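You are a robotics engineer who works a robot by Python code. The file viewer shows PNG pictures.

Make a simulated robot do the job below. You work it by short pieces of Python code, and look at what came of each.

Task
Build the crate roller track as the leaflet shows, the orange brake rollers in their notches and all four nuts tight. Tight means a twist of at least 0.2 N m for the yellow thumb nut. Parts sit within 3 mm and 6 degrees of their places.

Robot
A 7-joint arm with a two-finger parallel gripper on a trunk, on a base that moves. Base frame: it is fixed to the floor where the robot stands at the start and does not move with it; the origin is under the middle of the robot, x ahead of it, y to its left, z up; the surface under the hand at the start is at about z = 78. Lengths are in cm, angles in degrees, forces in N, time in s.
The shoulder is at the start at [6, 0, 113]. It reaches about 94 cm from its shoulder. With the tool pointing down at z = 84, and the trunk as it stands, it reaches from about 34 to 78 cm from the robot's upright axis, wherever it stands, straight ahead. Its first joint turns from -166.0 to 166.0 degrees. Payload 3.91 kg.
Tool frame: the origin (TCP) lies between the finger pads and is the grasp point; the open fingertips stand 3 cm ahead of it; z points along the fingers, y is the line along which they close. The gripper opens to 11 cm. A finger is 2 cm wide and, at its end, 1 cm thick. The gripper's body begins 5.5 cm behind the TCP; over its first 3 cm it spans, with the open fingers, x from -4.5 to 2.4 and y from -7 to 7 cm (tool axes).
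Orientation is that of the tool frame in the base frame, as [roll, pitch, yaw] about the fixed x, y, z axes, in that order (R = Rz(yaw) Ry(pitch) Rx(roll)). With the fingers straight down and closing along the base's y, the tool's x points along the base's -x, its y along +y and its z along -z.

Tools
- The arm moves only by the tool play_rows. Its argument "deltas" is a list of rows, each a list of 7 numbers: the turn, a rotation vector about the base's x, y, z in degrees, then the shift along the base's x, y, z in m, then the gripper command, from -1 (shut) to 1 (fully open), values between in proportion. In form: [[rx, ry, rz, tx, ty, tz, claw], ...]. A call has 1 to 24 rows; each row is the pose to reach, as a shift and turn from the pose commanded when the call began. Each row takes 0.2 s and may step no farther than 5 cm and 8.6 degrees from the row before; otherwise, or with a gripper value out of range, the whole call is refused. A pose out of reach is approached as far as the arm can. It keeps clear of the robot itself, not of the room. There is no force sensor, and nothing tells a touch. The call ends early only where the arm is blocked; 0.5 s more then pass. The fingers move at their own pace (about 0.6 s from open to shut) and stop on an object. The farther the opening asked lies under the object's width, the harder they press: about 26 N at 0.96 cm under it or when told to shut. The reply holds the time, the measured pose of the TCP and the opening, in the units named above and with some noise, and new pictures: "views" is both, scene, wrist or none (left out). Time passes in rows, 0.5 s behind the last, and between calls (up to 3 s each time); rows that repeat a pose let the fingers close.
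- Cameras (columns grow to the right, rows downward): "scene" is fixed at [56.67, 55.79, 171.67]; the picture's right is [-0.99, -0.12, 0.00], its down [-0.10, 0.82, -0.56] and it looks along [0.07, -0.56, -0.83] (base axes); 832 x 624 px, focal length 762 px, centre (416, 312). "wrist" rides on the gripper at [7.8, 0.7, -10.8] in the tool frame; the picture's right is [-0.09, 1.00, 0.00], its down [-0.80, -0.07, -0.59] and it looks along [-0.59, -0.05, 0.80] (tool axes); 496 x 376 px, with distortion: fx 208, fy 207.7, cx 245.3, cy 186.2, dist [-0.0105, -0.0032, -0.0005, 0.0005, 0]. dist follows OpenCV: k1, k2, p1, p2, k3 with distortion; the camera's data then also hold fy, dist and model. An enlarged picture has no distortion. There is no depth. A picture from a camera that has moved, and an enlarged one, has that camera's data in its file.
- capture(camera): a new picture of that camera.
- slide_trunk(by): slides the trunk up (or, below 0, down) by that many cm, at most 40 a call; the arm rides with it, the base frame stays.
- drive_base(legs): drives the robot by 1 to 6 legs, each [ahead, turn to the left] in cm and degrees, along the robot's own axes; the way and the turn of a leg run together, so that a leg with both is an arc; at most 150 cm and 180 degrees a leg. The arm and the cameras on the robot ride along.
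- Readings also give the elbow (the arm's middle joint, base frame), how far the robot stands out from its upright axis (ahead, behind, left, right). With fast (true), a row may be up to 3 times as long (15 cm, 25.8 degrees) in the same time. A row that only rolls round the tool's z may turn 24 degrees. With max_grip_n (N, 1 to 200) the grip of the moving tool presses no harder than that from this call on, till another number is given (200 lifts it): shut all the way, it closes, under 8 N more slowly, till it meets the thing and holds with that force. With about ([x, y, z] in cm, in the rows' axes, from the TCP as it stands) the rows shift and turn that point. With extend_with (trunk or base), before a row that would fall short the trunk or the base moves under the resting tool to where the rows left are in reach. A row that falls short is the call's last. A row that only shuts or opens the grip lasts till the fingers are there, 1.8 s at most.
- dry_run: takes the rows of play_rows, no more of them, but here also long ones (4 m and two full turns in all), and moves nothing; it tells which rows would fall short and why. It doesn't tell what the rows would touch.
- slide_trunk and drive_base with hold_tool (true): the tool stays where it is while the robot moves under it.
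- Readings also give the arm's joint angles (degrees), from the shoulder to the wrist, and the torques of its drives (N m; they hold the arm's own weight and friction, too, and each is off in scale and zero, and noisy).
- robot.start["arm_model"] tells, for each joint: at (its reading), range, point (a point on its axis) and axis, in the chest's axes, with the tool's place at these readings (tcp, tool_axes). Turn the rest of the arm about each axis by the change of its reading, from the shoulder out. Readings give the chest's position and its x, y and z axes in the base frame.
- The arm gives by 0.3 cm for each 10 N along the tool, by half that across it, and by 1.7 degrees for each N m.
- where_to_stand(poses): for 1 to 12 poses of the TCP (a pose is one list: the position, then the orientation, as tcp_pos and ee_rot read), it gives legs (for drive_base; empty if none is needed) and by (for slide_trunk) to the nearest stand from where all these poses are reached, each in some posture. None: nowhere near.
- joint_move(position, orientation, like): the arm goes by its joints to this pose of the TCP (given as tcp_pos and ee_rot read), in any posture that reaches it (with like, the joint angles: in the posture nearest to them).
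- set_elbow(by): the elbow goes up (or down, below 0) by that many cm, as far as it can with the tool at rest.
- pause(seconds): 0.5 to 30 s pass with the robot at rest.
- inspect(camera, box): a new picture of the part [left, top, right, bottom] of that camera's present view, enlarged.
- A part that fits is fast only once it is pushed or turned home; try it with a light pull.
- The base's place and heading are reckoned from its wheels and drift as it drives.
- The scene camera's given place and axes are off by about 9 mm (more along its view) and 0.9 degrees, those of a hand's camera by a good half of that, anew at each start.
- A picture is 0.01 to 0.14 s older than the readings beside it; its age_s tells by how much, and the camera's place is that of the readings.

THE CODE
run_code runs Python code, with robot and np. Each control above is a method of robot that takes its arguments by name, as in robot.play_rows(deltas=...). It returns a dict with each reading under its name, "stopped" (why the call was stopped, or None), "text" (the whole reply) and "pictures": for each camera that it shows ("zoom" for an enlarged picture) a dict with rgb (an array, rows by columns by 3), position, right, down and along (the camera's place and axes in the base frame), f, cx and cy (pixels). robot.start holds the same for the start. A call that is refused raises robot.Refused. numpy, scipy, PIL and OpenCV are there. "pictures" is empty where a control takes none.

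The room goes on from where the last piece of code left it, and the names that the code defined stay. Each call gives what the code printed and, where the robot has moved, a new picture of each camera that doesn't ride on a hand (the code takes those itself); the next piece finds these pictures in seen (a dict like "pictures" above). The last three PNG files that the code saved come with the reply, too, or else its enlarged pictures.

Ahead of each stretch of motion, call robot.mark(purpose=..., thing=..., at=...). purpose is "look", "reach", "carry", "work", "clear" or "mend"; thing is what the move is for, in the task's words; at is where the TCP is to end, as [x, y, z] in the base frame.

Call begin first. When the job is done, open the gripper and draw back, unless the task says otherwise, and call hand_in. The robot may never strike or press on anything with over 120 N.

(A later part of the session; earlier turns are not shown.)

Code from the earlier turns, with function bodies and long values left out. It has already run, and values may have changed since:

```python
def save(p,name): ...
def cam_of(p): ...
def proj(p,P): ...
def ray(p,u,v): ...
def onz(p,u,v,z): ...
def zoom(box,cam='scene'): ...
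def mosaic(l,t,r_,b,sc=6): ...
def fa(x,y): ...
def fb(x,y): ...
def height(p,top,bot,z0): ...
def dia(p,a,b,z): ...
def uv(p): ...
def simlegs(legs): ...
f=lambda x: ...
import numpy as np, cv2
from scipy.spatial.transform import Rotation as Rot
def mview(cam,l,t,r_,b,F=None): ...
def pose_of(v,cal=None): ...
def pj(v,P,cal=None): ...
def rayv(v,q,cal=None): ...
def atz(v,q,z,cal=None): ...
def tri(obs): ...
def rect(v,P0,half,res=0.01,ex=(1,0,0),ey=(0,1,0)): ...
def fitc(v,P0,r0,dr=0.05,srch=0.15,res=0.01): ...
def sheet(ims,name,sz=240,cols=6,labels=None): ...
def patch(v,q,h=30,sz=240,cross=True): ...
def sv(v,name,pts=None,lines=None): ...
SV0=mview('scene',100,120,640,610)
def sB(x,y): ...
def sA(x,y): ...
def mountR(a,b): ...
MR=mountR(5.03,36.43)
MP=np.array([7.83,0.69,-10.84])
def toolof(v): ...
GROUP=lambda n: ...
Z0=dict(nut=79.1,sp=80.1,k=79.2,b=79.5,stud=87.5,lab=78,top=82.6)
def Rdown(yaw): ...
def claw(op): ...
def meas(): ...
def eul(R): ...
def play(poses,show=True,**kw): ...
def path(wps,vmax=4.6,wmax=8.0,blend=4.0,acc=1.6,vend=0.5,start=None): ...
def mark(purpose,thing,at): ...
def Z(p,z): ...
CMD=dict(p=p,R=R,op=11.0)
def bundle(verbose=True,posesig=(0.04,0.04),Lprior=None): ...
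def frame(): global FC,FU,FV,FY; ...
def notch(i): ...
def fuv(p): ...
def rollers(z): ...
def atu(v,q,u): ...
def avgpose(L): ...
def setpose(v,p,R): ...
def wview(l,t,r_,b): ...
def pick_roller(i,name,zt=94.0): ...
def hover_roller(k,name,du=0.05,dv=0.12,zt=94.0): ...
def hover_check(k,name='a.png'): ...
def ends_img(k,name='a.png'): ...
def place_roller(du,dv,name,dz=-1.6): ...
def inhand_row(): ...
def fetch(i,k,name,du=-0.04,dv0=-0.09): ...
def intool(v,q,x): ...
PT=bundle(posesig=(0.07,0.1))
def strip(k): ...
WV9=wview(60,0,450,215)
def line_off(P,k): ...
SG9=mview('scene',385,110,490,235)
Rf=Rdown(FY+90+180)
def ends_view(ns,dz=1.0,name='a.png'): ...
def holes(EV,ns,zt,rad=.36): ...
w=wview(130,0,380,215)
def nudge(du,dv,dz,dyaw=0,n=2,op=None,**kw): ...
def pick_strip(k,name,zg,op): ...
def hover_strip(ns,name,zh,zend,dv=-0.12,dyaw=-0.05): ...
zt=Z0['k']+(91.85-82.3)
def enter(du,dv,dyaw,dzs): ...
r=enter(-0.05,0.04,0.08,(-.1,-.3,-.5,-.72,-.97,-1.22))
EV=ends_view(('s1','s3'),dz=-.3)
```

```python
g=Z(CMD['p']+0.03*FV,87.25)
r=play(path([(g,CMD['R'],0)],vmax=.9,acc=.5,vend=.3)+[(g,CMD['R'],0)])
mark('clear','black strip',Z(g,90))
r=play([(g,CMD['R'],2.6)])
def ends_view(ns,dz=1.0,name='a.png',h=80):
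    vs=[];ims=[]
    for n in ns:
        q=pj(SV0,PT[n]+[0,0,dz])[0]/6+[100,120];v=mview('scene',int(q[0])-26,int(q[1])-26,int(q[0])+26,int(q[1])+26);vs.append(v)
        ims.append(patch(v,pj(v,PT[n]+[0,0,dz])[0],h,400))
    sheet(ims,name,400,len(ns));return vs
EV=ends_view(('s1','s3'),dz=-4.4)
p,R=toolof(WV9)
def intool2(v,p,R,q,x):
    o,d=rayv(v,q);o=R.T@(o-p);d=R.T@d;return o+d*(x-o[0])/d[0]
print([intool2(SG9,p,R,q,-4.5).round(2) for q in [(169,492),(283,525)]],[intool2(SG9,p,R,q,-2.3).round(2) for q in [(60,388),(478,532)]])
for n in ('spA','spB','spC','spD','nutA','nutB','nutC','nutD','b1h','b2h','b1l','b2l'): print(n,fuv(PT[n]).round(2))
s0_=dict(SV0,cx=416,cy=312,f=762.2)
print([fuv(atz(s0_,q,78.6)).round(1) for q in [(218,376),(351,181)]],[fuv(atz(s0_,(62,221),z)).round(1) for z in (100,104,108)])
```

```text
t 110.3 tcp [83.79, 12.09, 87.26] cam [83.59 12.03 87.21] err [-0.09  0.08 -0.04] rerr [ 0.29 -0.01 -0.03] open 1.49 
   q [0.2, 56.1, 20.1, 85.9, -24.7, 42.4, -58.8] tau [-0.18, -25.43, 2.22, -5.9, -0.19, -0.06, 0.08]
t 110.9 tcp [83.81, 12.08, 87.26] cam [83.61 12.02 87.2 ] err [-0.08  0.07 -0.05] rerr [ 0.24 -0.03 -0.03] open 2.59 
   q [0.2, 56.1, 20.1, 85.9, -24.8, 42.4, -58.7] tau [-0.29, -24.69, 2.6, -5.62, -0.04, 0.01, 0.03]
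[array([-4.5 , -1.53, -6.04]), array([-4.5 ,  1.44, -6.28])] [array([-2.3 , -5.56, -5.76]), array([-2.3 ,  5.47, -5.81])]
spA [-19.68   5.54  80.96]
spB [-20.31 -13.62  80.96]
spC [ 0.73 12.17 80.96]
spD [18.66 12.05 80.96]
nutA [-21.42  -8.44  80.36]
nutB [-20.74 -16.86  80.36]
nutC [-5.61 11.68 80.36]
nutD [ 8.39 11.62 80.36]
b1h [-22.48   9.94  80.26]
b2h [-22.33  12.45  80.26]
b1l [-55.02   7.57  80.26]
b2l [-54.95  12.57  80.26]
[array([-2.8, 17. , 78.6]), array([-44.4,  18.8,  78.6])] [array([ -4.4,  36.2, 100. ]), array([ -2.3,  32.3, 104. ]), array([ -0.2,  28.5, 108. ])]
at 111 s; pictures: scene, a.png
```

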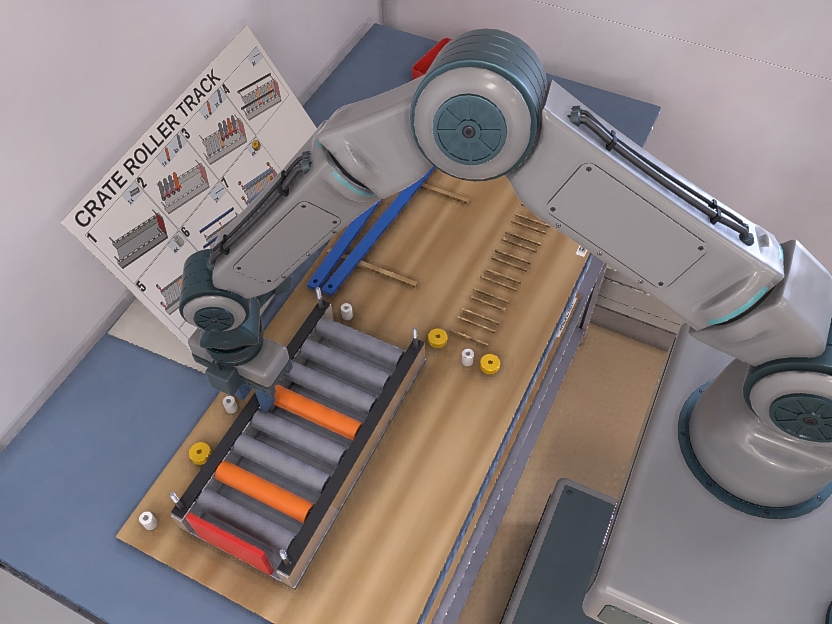

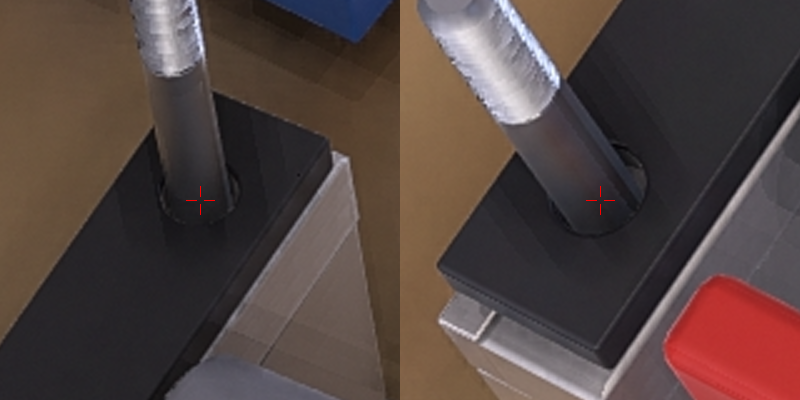

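```python
YU=180+FY;YV=270+FY
c=PT['spC'];g=Z(c,82.9);Rg=Rdown(YV)
mark('reach','spacer',g)
r=play(path([(Z(CMD['p'],89.5),CMD['R'],2.6),(Z(c,89.5),Rg,2.6),(g,Rg,2.6)],blend=[1.5,2.5],vmax=3,vend=.3)+[(g,Rg,2.6),(g,Rg,0)])
assert 1.4<r['opening']<1.75
w0=wview(200,110,290,200);sv(w0,'b.png')
c=PT['s2'];Rf=Rdown(YU+10)
mark('carry','spacer',Z(c,88.3))
r=play(path([(Z(CMD['p'],95.5),CMD['R'],0),(Z(c,96),Rf,0),(Z(c,94.9),Rf,0)],blend=[5,1.5],vend=.3))
w=wview(180,90,310,200);sv(w,'a.png',pts=[PT['s2']])
```

```text
t 113.0 tcp [88.63, 11.1, 82.9] cam [88.57 11.08 82.83] err [ 0.08  0.01 -0.07] rerr [ 0.13 -0.01  0.06] open 0.01 
   q [-1.6, 66.5, 19.7, 70.7, -24.9, 46.8, -61.6] tau [-0.11, -26.98, 2.78, -5.89, -0.01, 0.02, -0.04]
Traceback (most recent call last):
  File "code48", line 6, in <module>
    assert 1.4<r['opening']<1.75
           ^^^^^^^^^^^^^^^^^^^^^
AssertionError
at 113 s; pictures: scene
```

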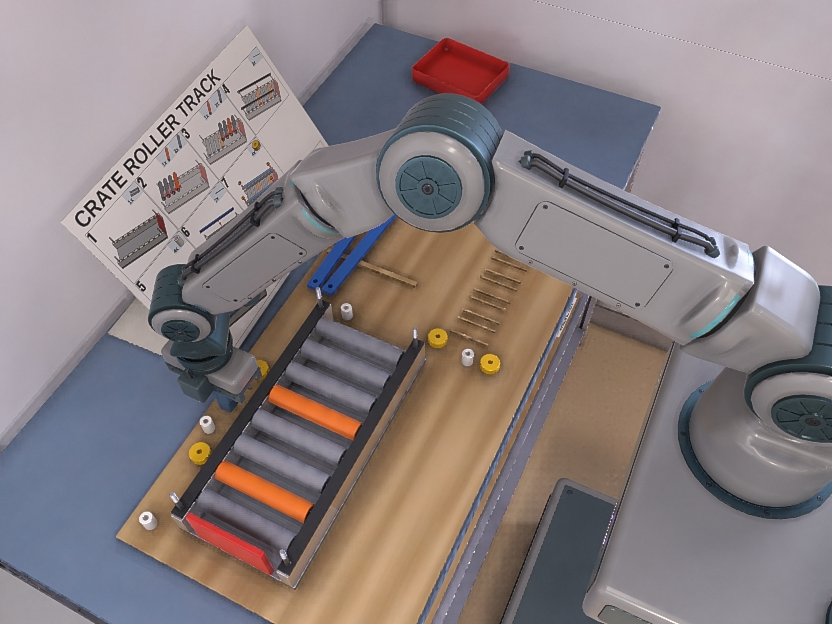

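```python
s=mview('scene',170,340,290,480);sv(s,'a.png',pts=[PT['spC']])
w0=wview(150,60,340,215);sv(w0,'b.png',pts=[PT['spC']])
CM=dict(CMD)
pp=path([(Z(g,89.5)-(fuv(g)[1]-7.33)*FV-.7*FU,Rg,2.6),(Z(g,89.5),Rg,2.6),(g,Rg,2.6)],blend=[1.5,2.5],vmax=3,vend=.3,start=(Z(g,87.25)-(fuv(g)[1]-7.33)*FV-.7*FU,Rg,2.6))
print(np.array([fuv(p[0]) for p in pp]).round(2))
```

```text
[[ 0.04  7.39 88.79]
 [ 0.41  9.9  89.5 ]
 [ 0.72 12.07 87.91]
 [ 0.73 12.17 85.33]
 [ 0.73 12.17 83.65]
 [ 0.73 12.17 82.9 ]]
at 113 s; pictures: a.png, b.png
```

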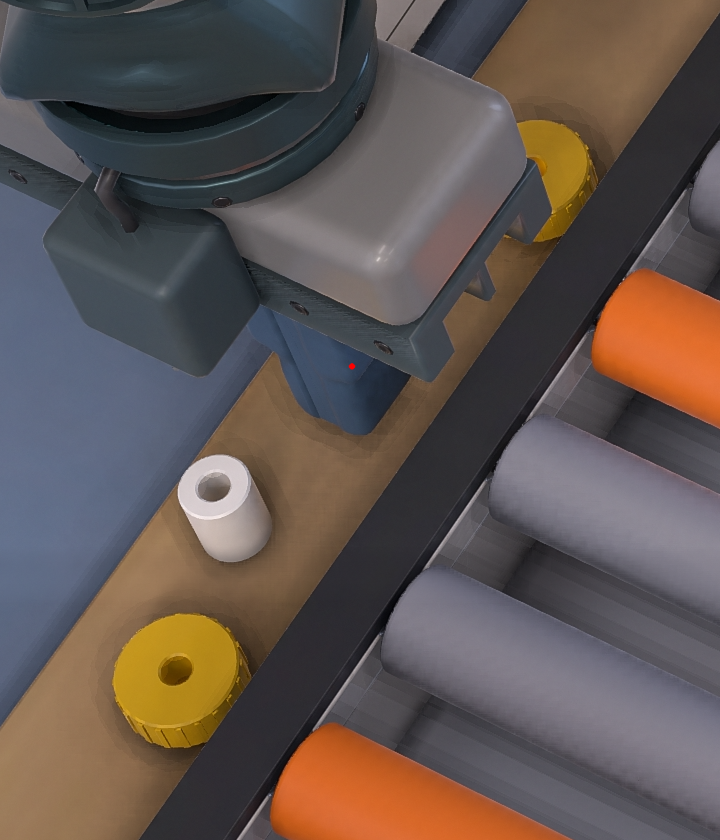

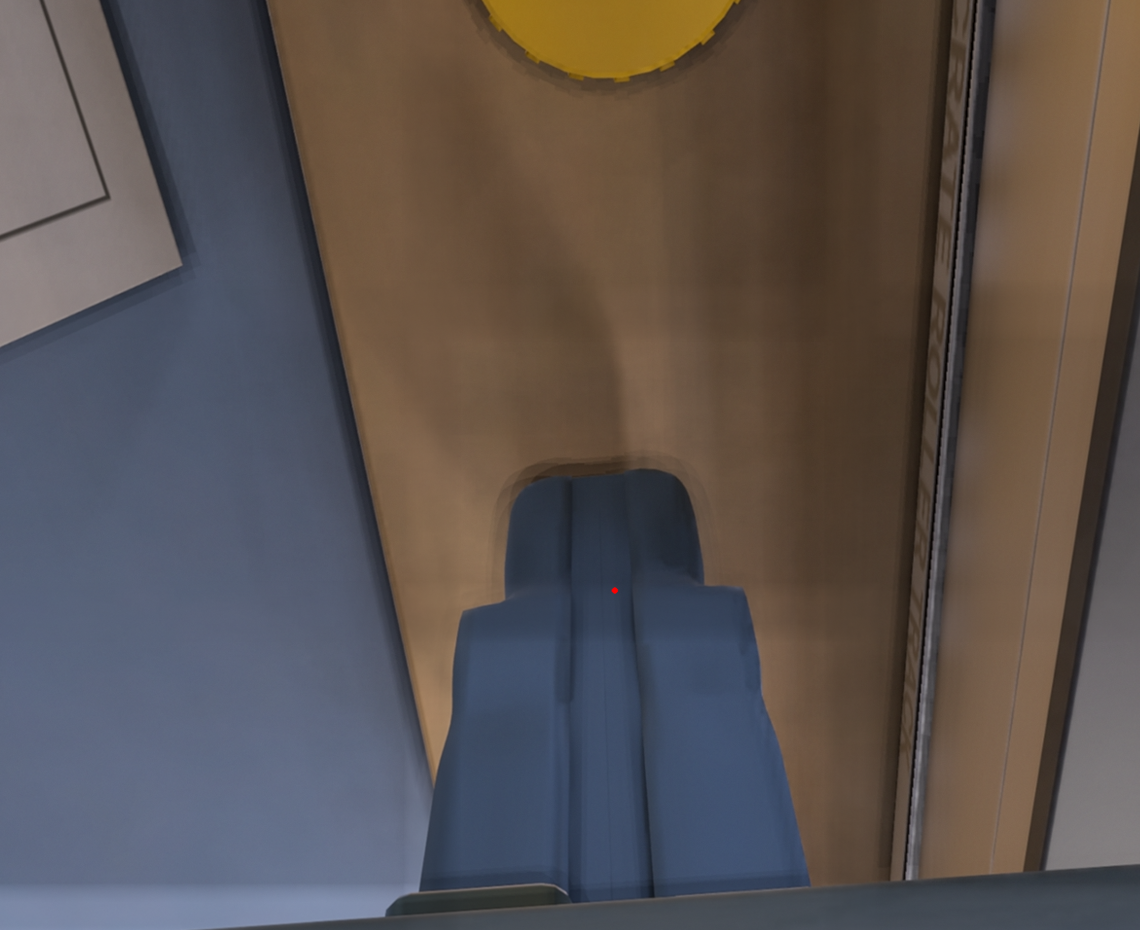

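```python
q,P,rr,im=fitc(s,atz(s,(213,487),Z0['sp']),.36,dr=.02,srch=.09);print(fuv(P),rr);SPC=P
q,P,rr,im=fitc(s,PT['nutD'],.34,dr=.02,srch=.09);print('nutD moved',P-PT['nutD'])
g=Z(SPC,82.45)
mark('mend','spacer',g)
r=play(path([(Z(CMD['p'],85),Rg,2.8),(Z(g,85),Rg,2.8),(g,Rg,2.8)],blend=[1,1],vmax=1.6,acc=1,vend=.3))
w0=wview(190,110,300,200);sv(w0,'b.png',pts=[SPC])
```

```text
[ 4.5781 13.1732 80.9576] 0.3590845944052826
nutD moved [0.0043 0.0034 0.    ]
t 114.6 tcp [90.89, 14.51, 82.42] cam [90.79 14.45 82.44] err [ 0.07  0.08 -0.01] rerr [0.19 0.02 0.04] open 2.82 
   q [-5.6, 70.0, 19.8, 63.6, -24.3, 50.2, -60.1] tau [-0.78, -27.16, 2.44, -6.0, -0.1, -0.07, 0.03]
at 115 s; pictures: scene, b.png
```

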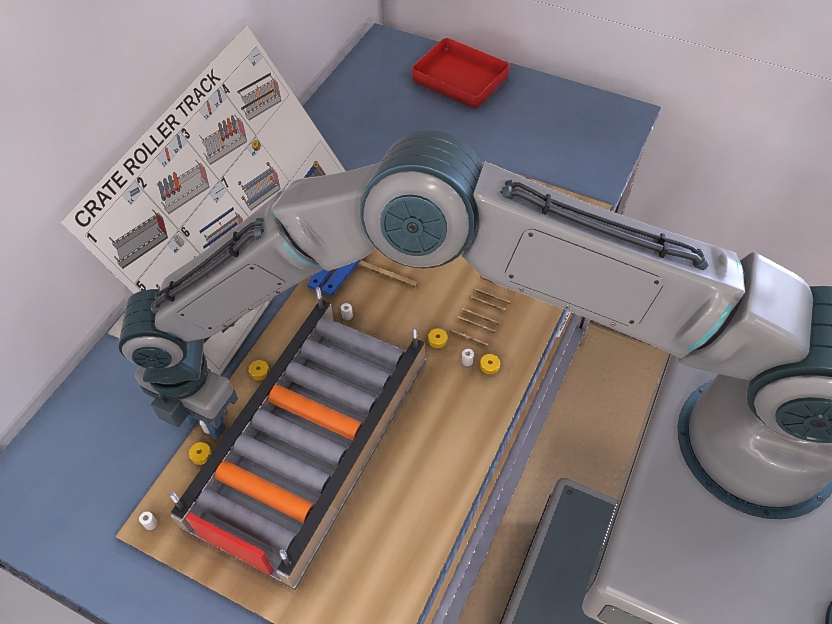

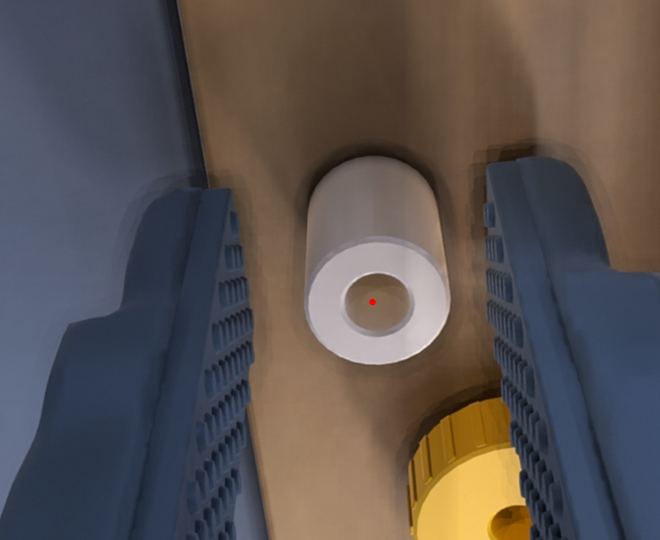

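```python
r=play([(CMD['p']-0.05*FV,Rg,0)],max_grip_n=6)
w0=wview(190,110,300,200);sv(w0,'b.png',pts=[SPC])
```

```text
t 115.8 tcp [90.91, 14.49, 82.42] cam [90.83 14.54 82.39] err [ 0.15  0.16 -0.06] rerr [ 0.16 -0.02  0.05] open 1.57 
   q [-5.6, 69.8, 19.8, 64.0, -24.3, 50.0, -60.0] tau [-0.41, -27.72, 2.76, -6.21, -0.05, 0.04, -0.04]
at 116 s; pictures: scene, b.png
```

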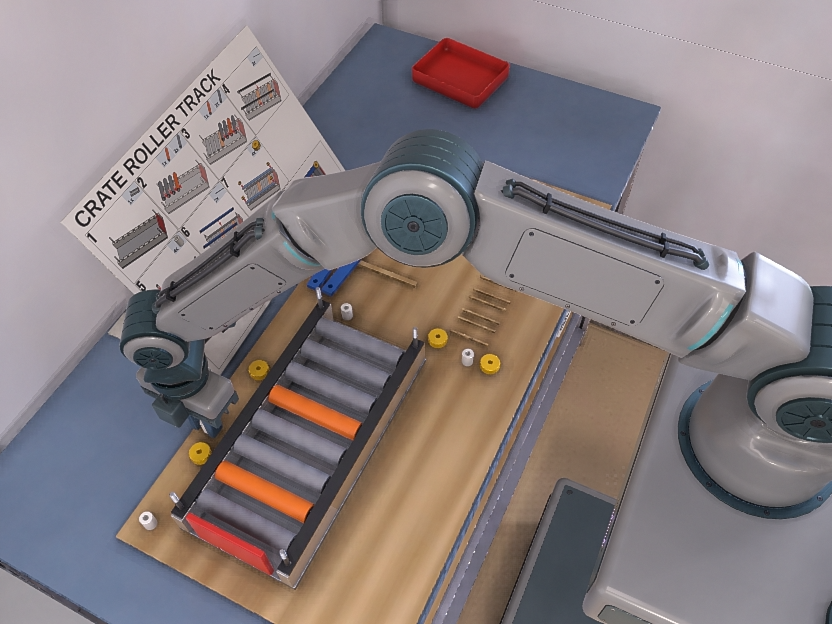

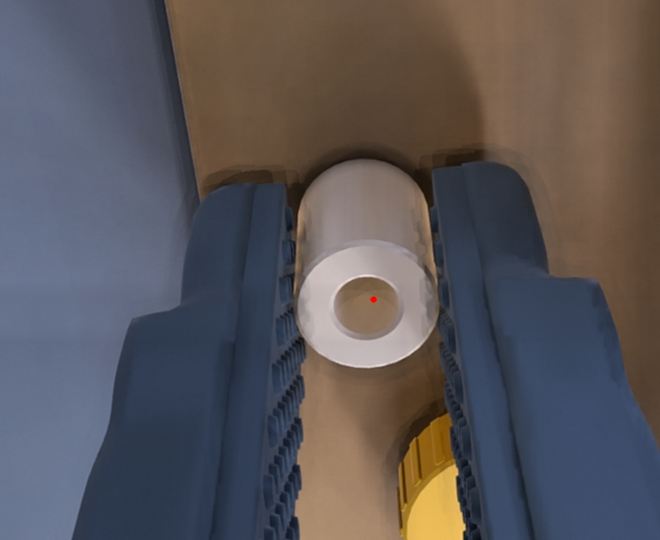

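```python
def tview(w): return dict(w,pn=MP.copy(),Rn=MR.copy())
def inhand(w,ztop,r0,dr=.03,srch=.3):
    q,P,rr,im=fitc(tview(w),np.array([0,0,ztop]),r0,dr=dr,srch=srch);return P,rr,im
print(inhand(w0,1.47,.78)[:2],inhand(w0,1.47,.37)[:2])
def hover_part(n,name,yaw,zh,zend,off=(0,0),zt=95.5,b0=5):
    Rf=Rdown(yaw);c=PT[n]-Rf@[off[0],off[1],0]
    mark('carry',name,Z(c,zend))
    return play(path([(Z(CMD['p'],zt),CMD['R'],0),(Z(c,zt),Rf,0),(Z(c,zh),Rf,0)],blend=[b0,1.5],vend=.3))
def look_part(n,ztop,r0,name='a.png'):
    w=wview(190,100,300,205)
    Ph,rr,im=inhand(w,ztop,r0);p,R=toolof(w)
    q,Ps,rs,im2=fitc(w,PT[n],.195,dr=.015,srch=.3)
    d=Ps-(p+R@(Ph+[0,0,2]))
    print('in hand',Ph.round(3),round(rr,3),'stud seen-model',(Ps-PT[n]).round(3),round(rs,3),'move du,dv',round(d@FU,3),round(d@FV,3),'gap',round(-d[2],2))
    sheet([im,im2,patch(w,pj(w,p+R@[0,0,2])[0],200,300,False)],name,300,3);return w,d
r=hover_part('s2','spacer',YU+10,94.4,88.0,off=(-.05,0))
w,d=look_part('s2',1.47,.78)
```

```text
(array([0.0704, 0.0046, 1.47  ]), np.float64(0.764069569178484)) (array([0.0674, 0.0065, 1.47  ]), np.float64(0.39142397065215473))
t 119.7 tcp [75.43, 32.42, 94.43] cam [75.19 32.28 94.38] err [-0.03 -0.03 -0.02] rerr [-0.03 -0.05  0.05] open 1.56 
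   q [-31.7, 39.5, 4.4, 102.1, -4.5, 38.6, 29.7] tau [0.16, -21.75, 0.74, -5.65, -0.04, 0.01, -0.05]
in hand [ 0.073 -0.003  1.47 ] 0.757 stud seen-model [-0.134  0.152  0.   ] 0.224 move du,dv 0.057 -0.128 gap 2.32
at 120 s; pictures: scene, a.png
```

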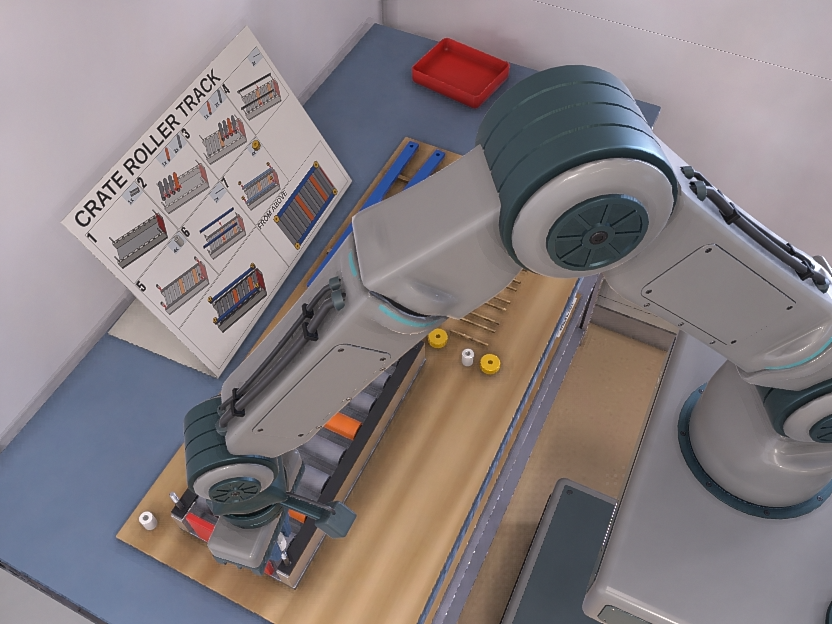

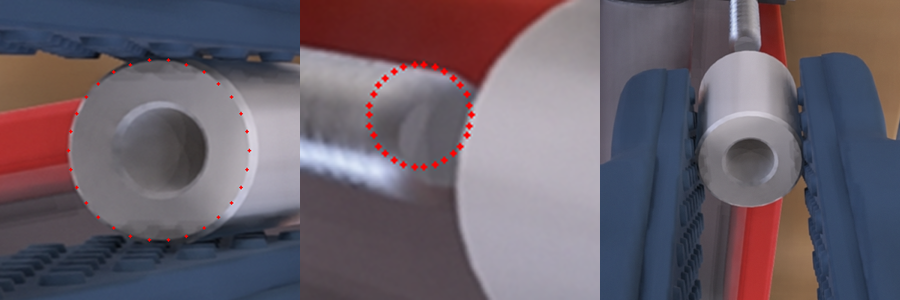

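```python
def circ3(P,r,n=48):
    t=np.linspace(0,2*np.pi,n);return np.array(P)+np.stack([r*np.cos(t),r*np.sin(t),0*t],1)
def overlay(v,P,h,sz,curves,gain=1.0):
    q0=pj(v,P)[0];m=np.clip(patch(v,q0,h,sz,False).astype(float)*gain,0,255).astype(np.uint8)
    for C in curves:
        for q in (pj(v,C)-q0)*sz/(2*h)+sz/2-.5: cv2.circle(m,tuple(int(a) for a in np.round(q*16)),16,(0,255,0),-1,cv2.LINE_AA,4)
    return m
def studcurves(n): return [circ3(PT[n],.195,16),circ3(Z(PT[n],Z0['top']+.4),.3,16)]
def sview(P,h=24):
    q=pj(SV0,P)[0]/6+[100,120];return mview('scene',int(q[0])-h,int(q[1])-h,int(q[0])+h,int(q[1])+h)
s=sview(PT['s2']+[0,0,1.5]);p,R=toolof(w)
sheet([overlay(w,PT['s2']-[0,0,.5],50,600,studcurves('s2')),overlay(s,PT['s2']+[0,0,1.5],100,600,studcurves('s2')+[circ3(p+R@[.08,0,3.47],.8,32)])],'a.png',600,2)
```

```text
at 120 s; pictures: a.png
```

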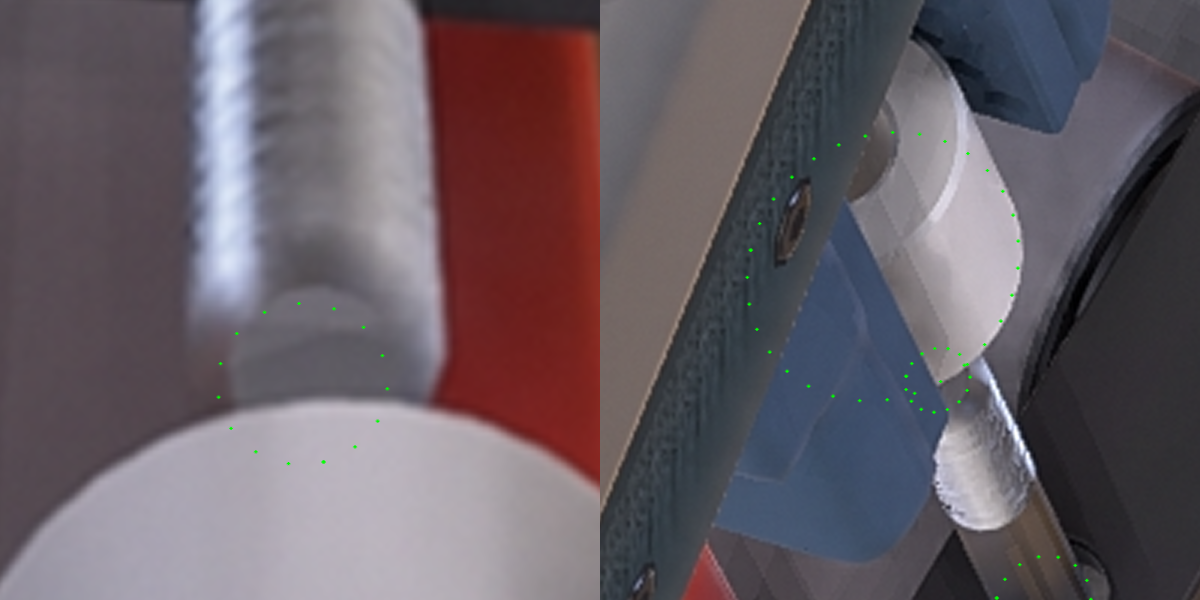

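```python
Ps=atz(w,pj(w,PT['s2'])[0]+[2,-2.5],PT['s2'][2]);d=Ps-(p+R@[.08,0,3.47]);print(d@FU,d@FV,d[2])
r=enter(d@FU,d@FV,0,(-.5,-1.3,-1.9,-2.2,-2.45,-2.75,-3.2))
w=wview(190,100,300,205);print(inhand(w,1.47,.39)[:2])
s=sview(PT['s2']);sheet([patch(w,pj(tview(w),[0,0,2])[0],200,400,False),overlay(s,PT['s2'],100,400,[])],'a.png',400,2)
```

```text
-0.018757225780952073 0.01829541807056646 -2.3205228503597652
t 121.3 tcp [75.45, 32.4, 91.27] cam [75.34 32.2  91.17] err [ 0.11 -0.09 -0.03] rerr [-0.12 -0.04  0.1 ] open 1.56 
   q [-32.0, 43.0, 4.0, 102.0, -4.8, 35.2, 29.9] tau [-0.29, -21.54, 0.7, -5.22, 0.04, -0.11, -0.03]
(array([ 0.1195, -0.0007,  1.47  ]), np.float64(0.35626752910549))
at 121 s; pictures: scene, a.png
```

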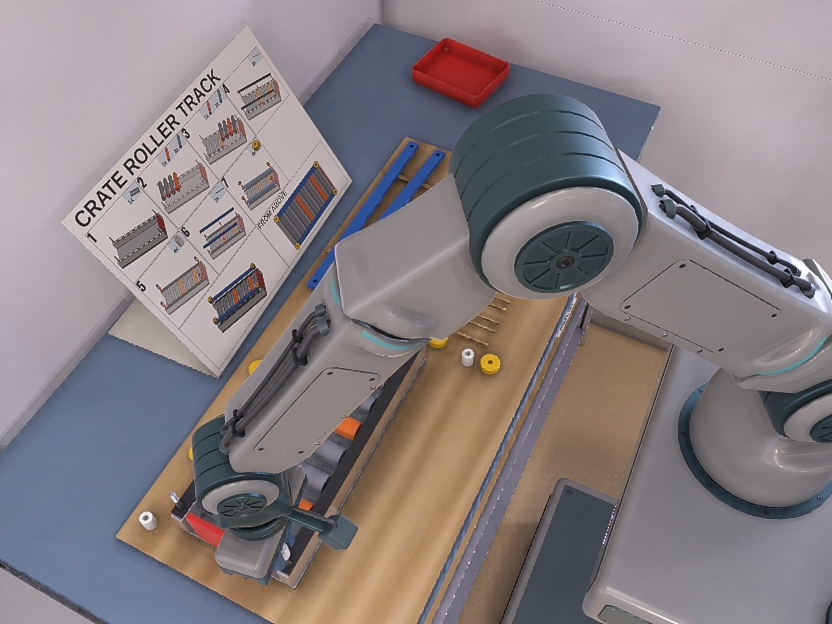

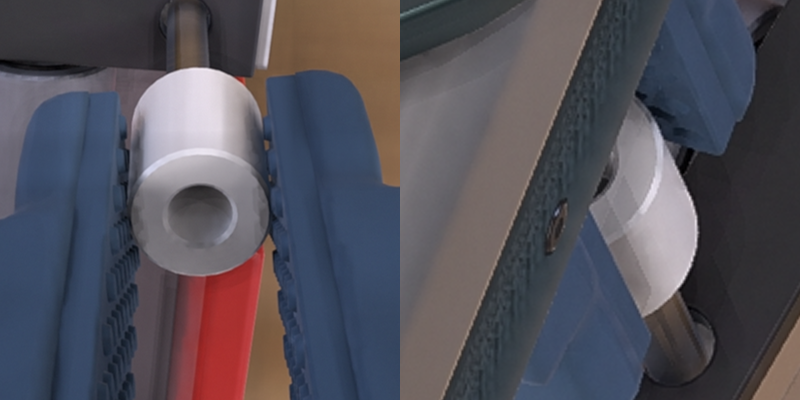

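```python
def seat_spacer(n):
    g=Z(CMD['p'],87.92)
    play(path([(g,CMD['R'],0)],vmax=1.1,acc=.6,vend=.3)+[(g,CMD['R'],0)],show=False)
    mark('clear','spacer',Z(g,93))
    play([(g,CMD['R'],2.7)])
    w=wview(190,100,300,205);return patch(w,pj(tview(w),[0,0,2])[0],200,400,False)
def reach_part(c,name,yaw,zg,op,zt=93.5,z1=None):
    g=Z(c,zg);Rg=Rdown(yaw);mark('reach',name,g)
    pp=path([(Z(CMD['p'],zt),CMD['R'],CMD['op']),(Z(c,zt),Rg,op),(Z(c,z1 or zg+3),Rg,op),(g,Rg,op)],blend=[1.5,3,0],vend=.3)
    return pp
im1=seat_spacer('s2')
pp=reach_part(PT['spD'],'spacer',YU+10,82.45,2.7)
rows=[[*map(float,np.degrees(Rot.from_matrix(R@CMD['R'].T).as_rotvec())),*map(float,(p-CMD['p'])/100),claw(op)] for p,R,op in pp]
print(robot.dry_run(deltas=rows)['text'])
sheet([im1],'a.png',400,1)
```

```text
t 123.1 tcp [75.26, 32.39, 87.95] cam [75.4  32.22 87.91] err [ 0.17 -0.07 -0.01] rerr [-0.03 -0.04 -0.01] open 2.66 
   q [-32.3, 46.8, 3.6, 101.7, -5.0, 31.7, 30.0] tau [-0.06, -22.27, 0.6, -5.18, -0.02, 0.03, -0.01]
every row is in reach
at 123 s; pictures: scene, a.png
```

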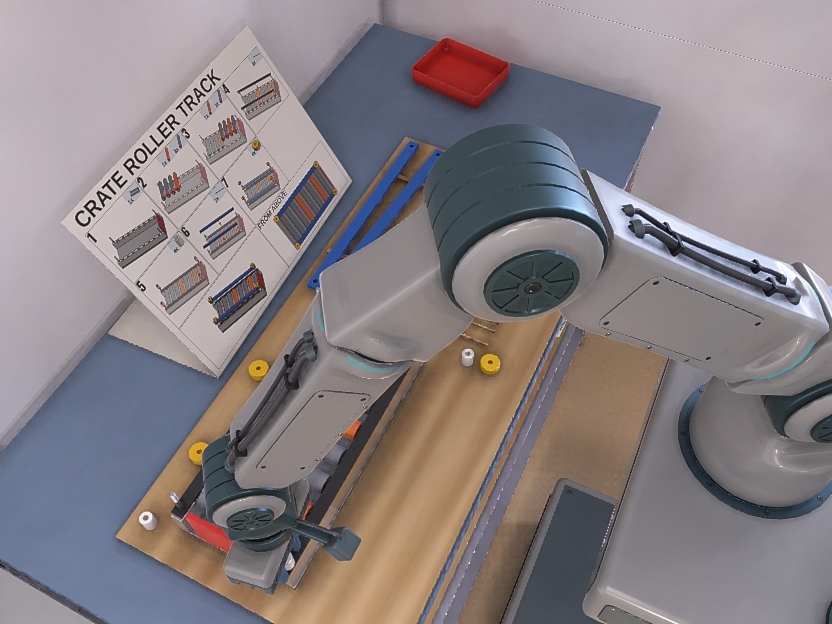

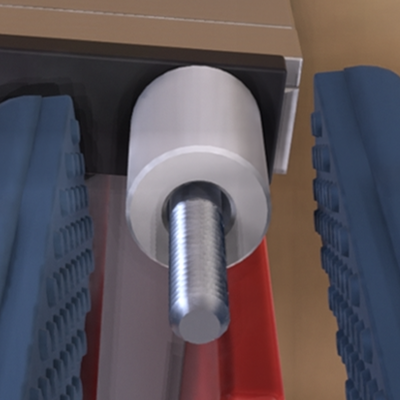

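```python
r=play(pp)
w=wview(190,100,300,205);Ph,rr,im=inhand(w,1.47,.39);print(Ph,rr)
sheet([patch(w,pj(tview(w),[0,0,2])[0],200,400,False),im],'a.png',400,2)
```

```text
t 125.7 tcp [94.41, 28.1, 82.4] cam [94.41 28.02 82.51] err [0.03 0.01 0.06] rerr [-0.01  0.11  0.03] open 2.66 
   q [-25.6, 76.5, 3.9, 45.4, -4.5, 58.3, 19.9] tau [0.32, -29.49, 0.47, -7.0, -0.02, -0.05, -0.07]
[0.0996 0.0038 1.47  ] 0.359564121966629
at 126 s; pictures: scene, a.png
```

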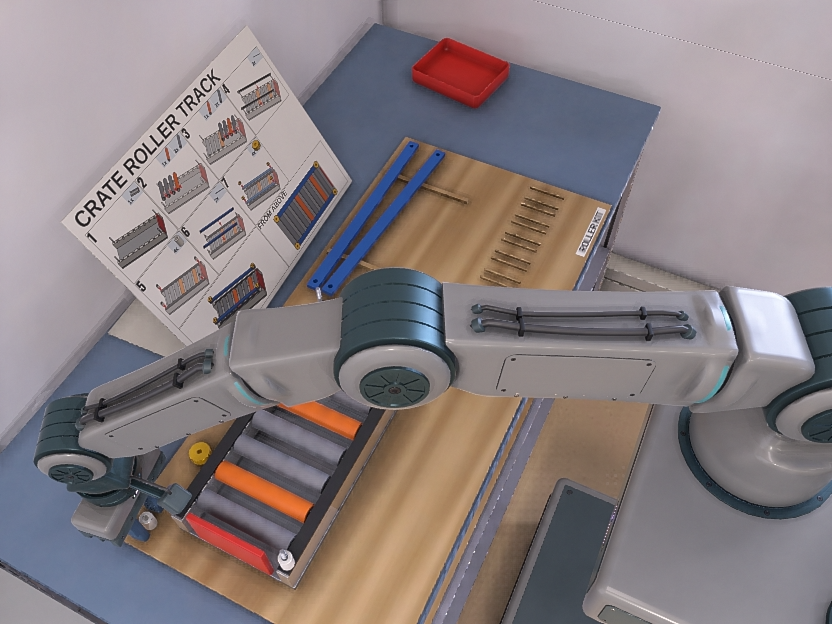

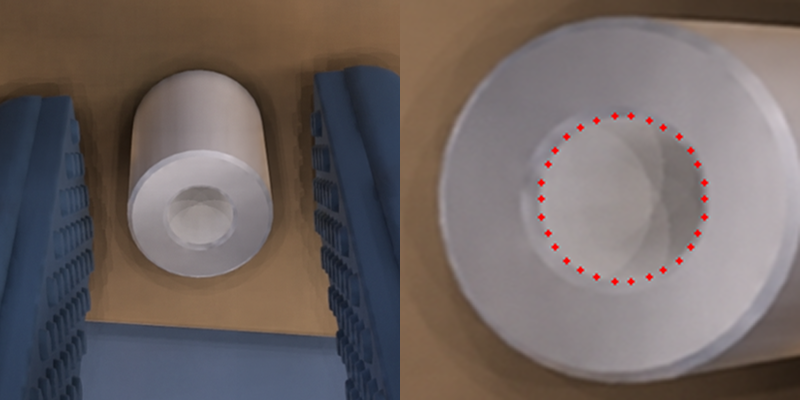

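```python
def look_stud(n,ztop,r0,name='a.png'):
    w=wview(190,100,300,205);Ph,rr,im=inhand(w,ztop,r0);p,R=toolof(w)
    print('in hand',Ph.round(3),round(rr,3))
    sheet([overlay(w,PT[n],50,500,studcurves(n)),im],name,500,2);return w,Ph
def corr(w,n,Ph,dq,h=2):
    p,R=toolof(w);Ps=atz(w,pj(w,PT[n])[0]+np.array(dq)/5,PT[n][2]);d=Ps-(p+R@(Ph+[0,0,h]))
    print('move',round(d@FU,3),round(d@FV,3),'gap',round(-d[2],2));return d
r=play([(CMD['p'],CMD['R'],0)]);assert 1.45<r['opening']<1.7
r=hover_part('s3','spacer',YU+10,94.6,87.9,off=(.08,0),zt=95,b0=2)
w,Ph=look_stud('s3',1.47,.78)
```

```text
t 126.9 tcp [94.51, 28.06, 82.46] cam [94.49 28.02 82.45] err [0.12 0.02 0.  ] rerr [-0.13  0.02  0.06] open 1.52 
   q [-25.6, 76.6, 3.9, 45.1, -4.5, 58.5, 19.9] tau [-0.46, -28.5, 0.55, -7.34, -0.03, 0.07, -0.02]
t 128.6 tcp [89.25, 27.26, 94.52] cam [89.4  27.11 94.57] err [ 0.11 -0.22 -0.03] rerr [-0.06 -0.15  0.05] open 1.51 
   q [-24.9, 55.1, 4.0, 69.2, -4.1, 55.8, 20.5] tau [0.05, -26.03, 0.56, -7.43, -0.01, 0.11, 0.0]
in hand [ 0.109 -0.006  1.47 ] 0.753
at 129 s; pictures: scene, a.png
```

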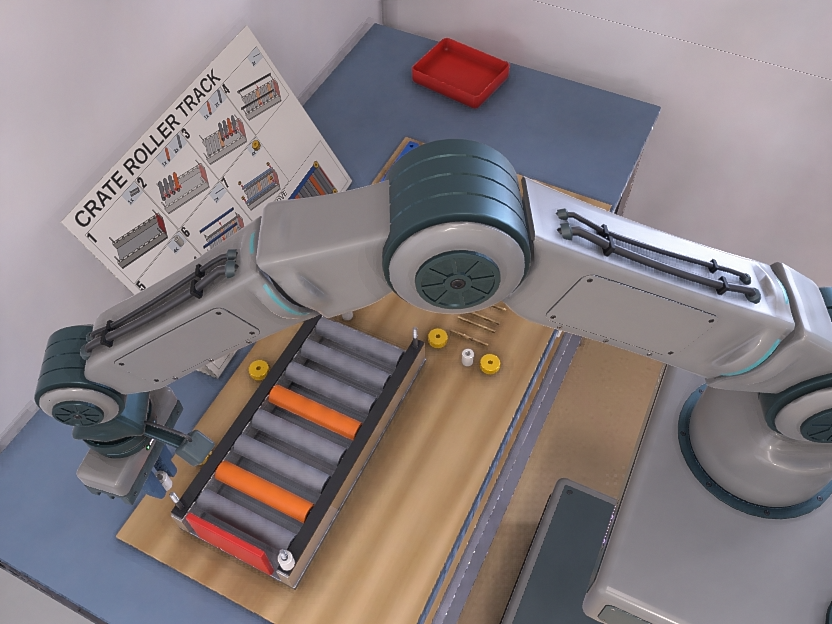

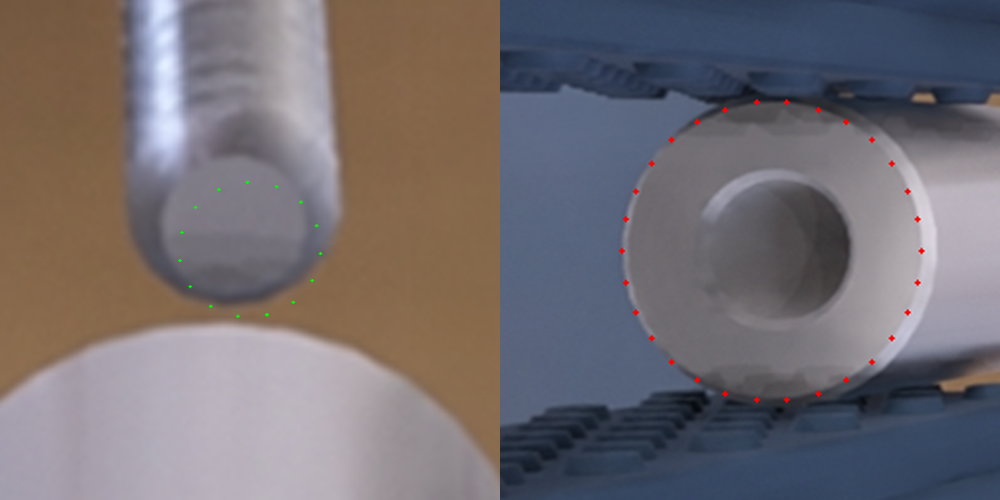

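```python
d=corr(w,'s3',Ph+[.01,0,0],(-15,-25))
def slide_on(d):
    gp=-d[2]
    enter(d@FU,d@FV,0,(-.5,-gp+1,-gp+.4,-gp+.1,-gp-.15,-gp-.45,-gp-.9))
    w=wview(190,100,300,205);P,rr,im=inhand(w,1.47,.78);print('in hand',P.round(3));return P
P=slide_on(d)
assert np.linalg.norm(P-Ph)<.12
im1=seat_spacer('s3');sheet([im1],'a.png',400,1)
```

```text
move 0.095 -0.123 gap 2.46
t 130.5 tcp [89.34, 27.45, 91.13] cam [89.33 27.37 91.1 ] err [ 0.12 -0.1  -0.14] rerr [-0.08 -0.04  0.11] open 1.53 
   q [-25.2, 58.0, 3.8, 69.3, -4.2, 52.7, 20.8] tau [-0.1, -26.96, 0.55, -6.58, -0.03, -0.06, 0.0]
in hand [-0.028 -0.005  1.47 ]
Traceback (most recent call last):
  File "code58", line 8, in <module>
    assert np.linalg.norm(P-Ph)<.12
           ^^^^^^^^^^^^^^^^^^^^^^^^
AssertionError
at 131 s; pictures: scene, 698_zoom.png, 699_zoom.png, 700_zoom.png
```

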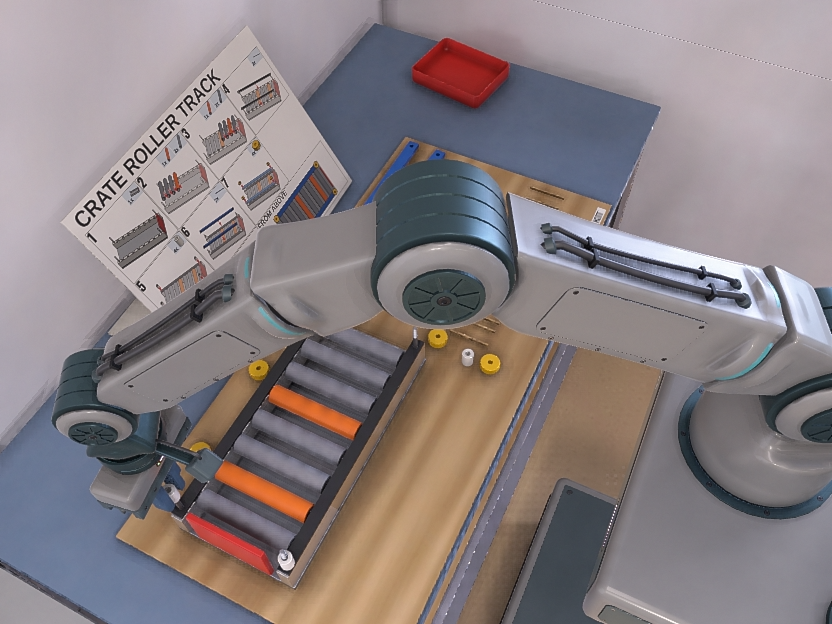

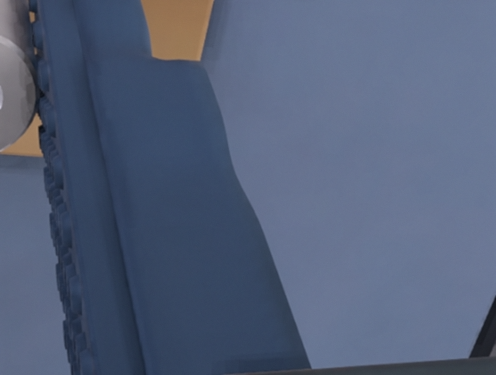

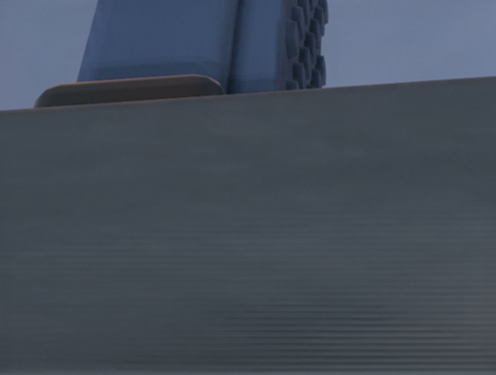

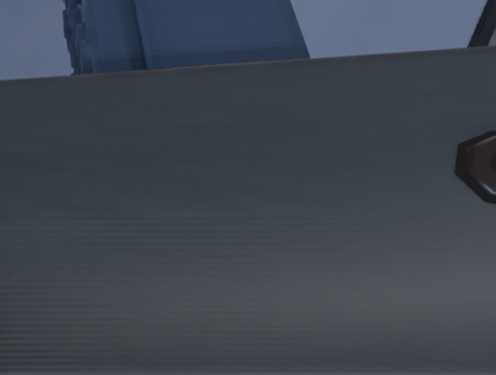

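```python
w=wview(190,80,300,205);s=sview(PT['s3'])
sheet([overlay(w,PT['s3'],230,600,studcurves('s3')),overlay(s,PT['s3'],100,600,studcurves('s3'))],'a.png',600,2)
```

```text
at 131 s; pictures: a.png
```

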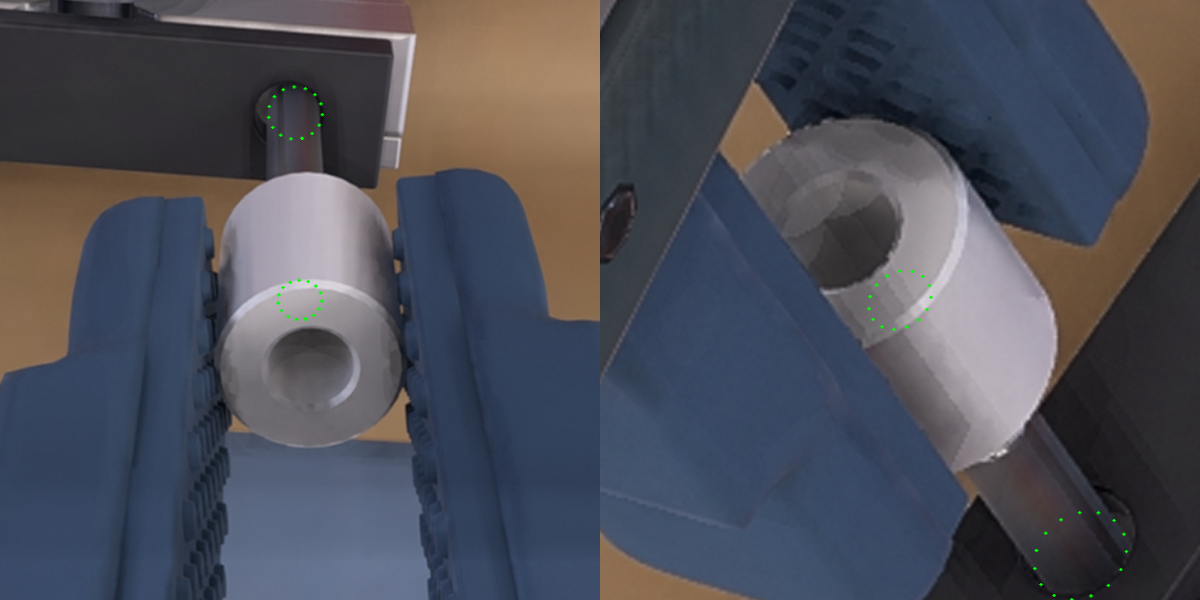

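```python
def seat_spacer(n,du=0,dv=0,zg=87.92):
    g=Z(CMD['p']+du*FU+dv*FV,zg)
    play(path([(Z(g,CMD['p'][2]-.5),CMD['R'],0),(g,CMD['R'],0)],blend=0,vmax=1.1,acc=.6,vend=.3)+[(g,CMD['R'],0)],show=False)
    mark('clear','spacer',Z(g,93))
    play([(g,CMD['R'],2.7)])
    w=wview(190,100,300,205);return patch(w,pj(tview(w),[0,0,2])[0],200,400,False)
im1=seat_spacer('s3',-0.07,0,87.8)
r=play(reach_part(PT['spB'],'spacer',YU,82.45,2.7))
w=wview(190,100,300,205);Ph,rr,im=inhand(w,1.47,.78);print(Ph,rr)
sheet([im1,patch(w,pj(tview(w),[0,0,2])[0],200,400,False)],'a.png',400,2)
```

```text
t 132.5 tcp [89.38, 27.53, 87.72] cam [89.26 27.33 87.67] err [ 0.08 -0.07 -0.13] rerr [-0.14 -0.02  0.06] open 2.68 
   q [-25.3, 61.3, 3.6, 68.9, -4.3, 49.9, 20.8] tau [-0.09, -26.84, 0.44, -6.79, -0.02, 0.03, -0.02]
t 136.1 tcp [57.31, 0.1, 82.39] cam [57.23 -0.11 82.38] err [ 0.09  0.02 -0.07] rerr [-0.04 -0.1   0.26] open 2.68 
   q [11.2, 44.4, 0.5, 130.4, -4.1, 5.1, -5.8] tau [0.42, -17.87, -0.02, -2.31, -0.11, -0.05, -0.05]
[ 0.1172 -0.1487  1.47  ] 0.7957970099930833
at 136 s; pictures: scene, a.png
```

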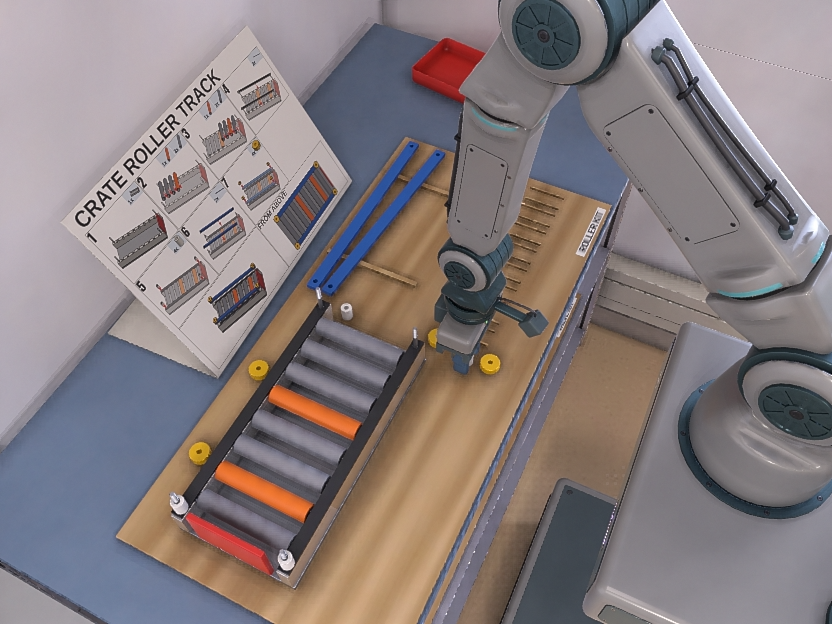

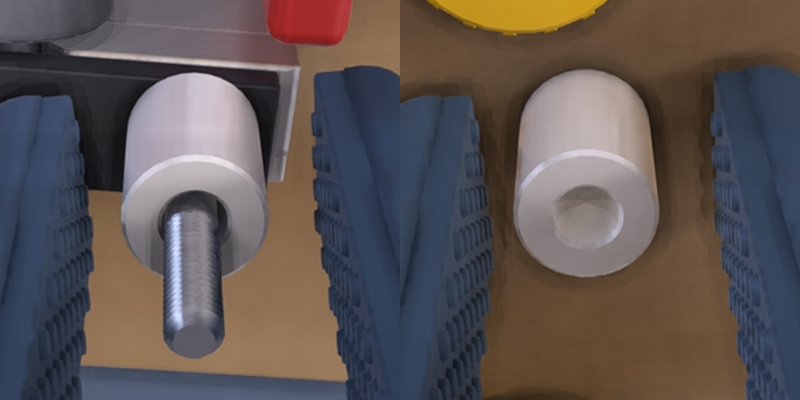

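```python
r=play([(CMD['p']-0.1*FU,CMD['R'],0)]);assert 1.45<r['opening']<1.7
r=hover_part('s0','spacer',YU,94.6,87.9,off=(.1,0),zt=95,b0=2)
w,Ph=look_stud('s0',1.47,.78)
```

```text
t 137.3 tcp [57.29, -0.07, 82.44] cam [57.24 -0.27 82.3 ] err [ 0.13 -0.05 -0.15] rerr [-0.01  0.02 -0.18] open 1.54 
   q [11.3, 44.5, 0.5, 130.3, -4.0, 5.1, -5.8] tau [-0.39, -18.7, 0.06, -2.17, -0.01, 0.12, 0.03]
t 139.4 tcp [64.46, 1.59, 94.72] cam [64.4   1.53 94.57] err [-0.05  0.01 -0.03] rerr [-0.03  0.03 -0.23] open 1.54 
   q [6.1, 29.6, 2.5, 122.1, -2.6, 28.4, -0.3] tau [0.33, -17.22, 0.41, -5.0, 0.01, -0.05, -0.05]
in hand [ 0.091 -0.004  1.47 ] 0.749
at 139 s; pictures: scene, a.png
```

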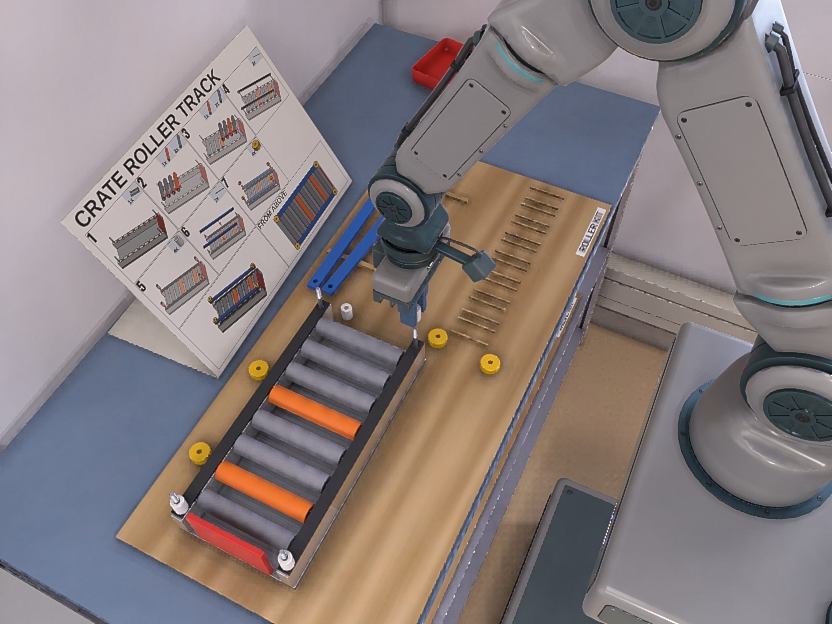

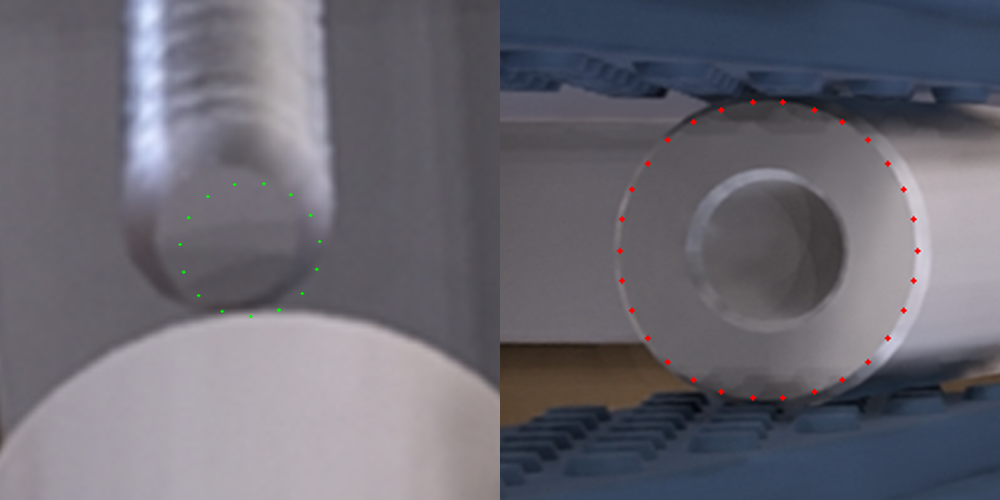

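```python
d=corr(w,'s0',Ph+[.01,0,0],(-21,-16));d[:2]*=.7
P=slide_on(d)
w=wview(190,80,300,205);s=sview(PT['s0'])
sheet([overlay(w,PT['s0'],230,400,studcurves('s0')),overlay(s,PT['s0'],100,400,studcurves('s0'))],'a.png',400,2)
```

```text
move -0.076 -0.026 gap 2.56
t 141.2 tcp [64.58, 1.58, 91.16] cam [64.45  1.49 91.18] err [0.04 0.   0.04] rerr [-0.   -0.01 -0.15] open 1.54 
   q [5.8, 34.3, 2.1, 122.1, -2.9, 23.7, -0.1] tau [-0.47, -18.13, -0.08, -4.63, -0.03, -0.05, 0.01]
in hand [ 0.092 -0.003  1.47 ]
at 141 s; pictures: scene, a.png
```

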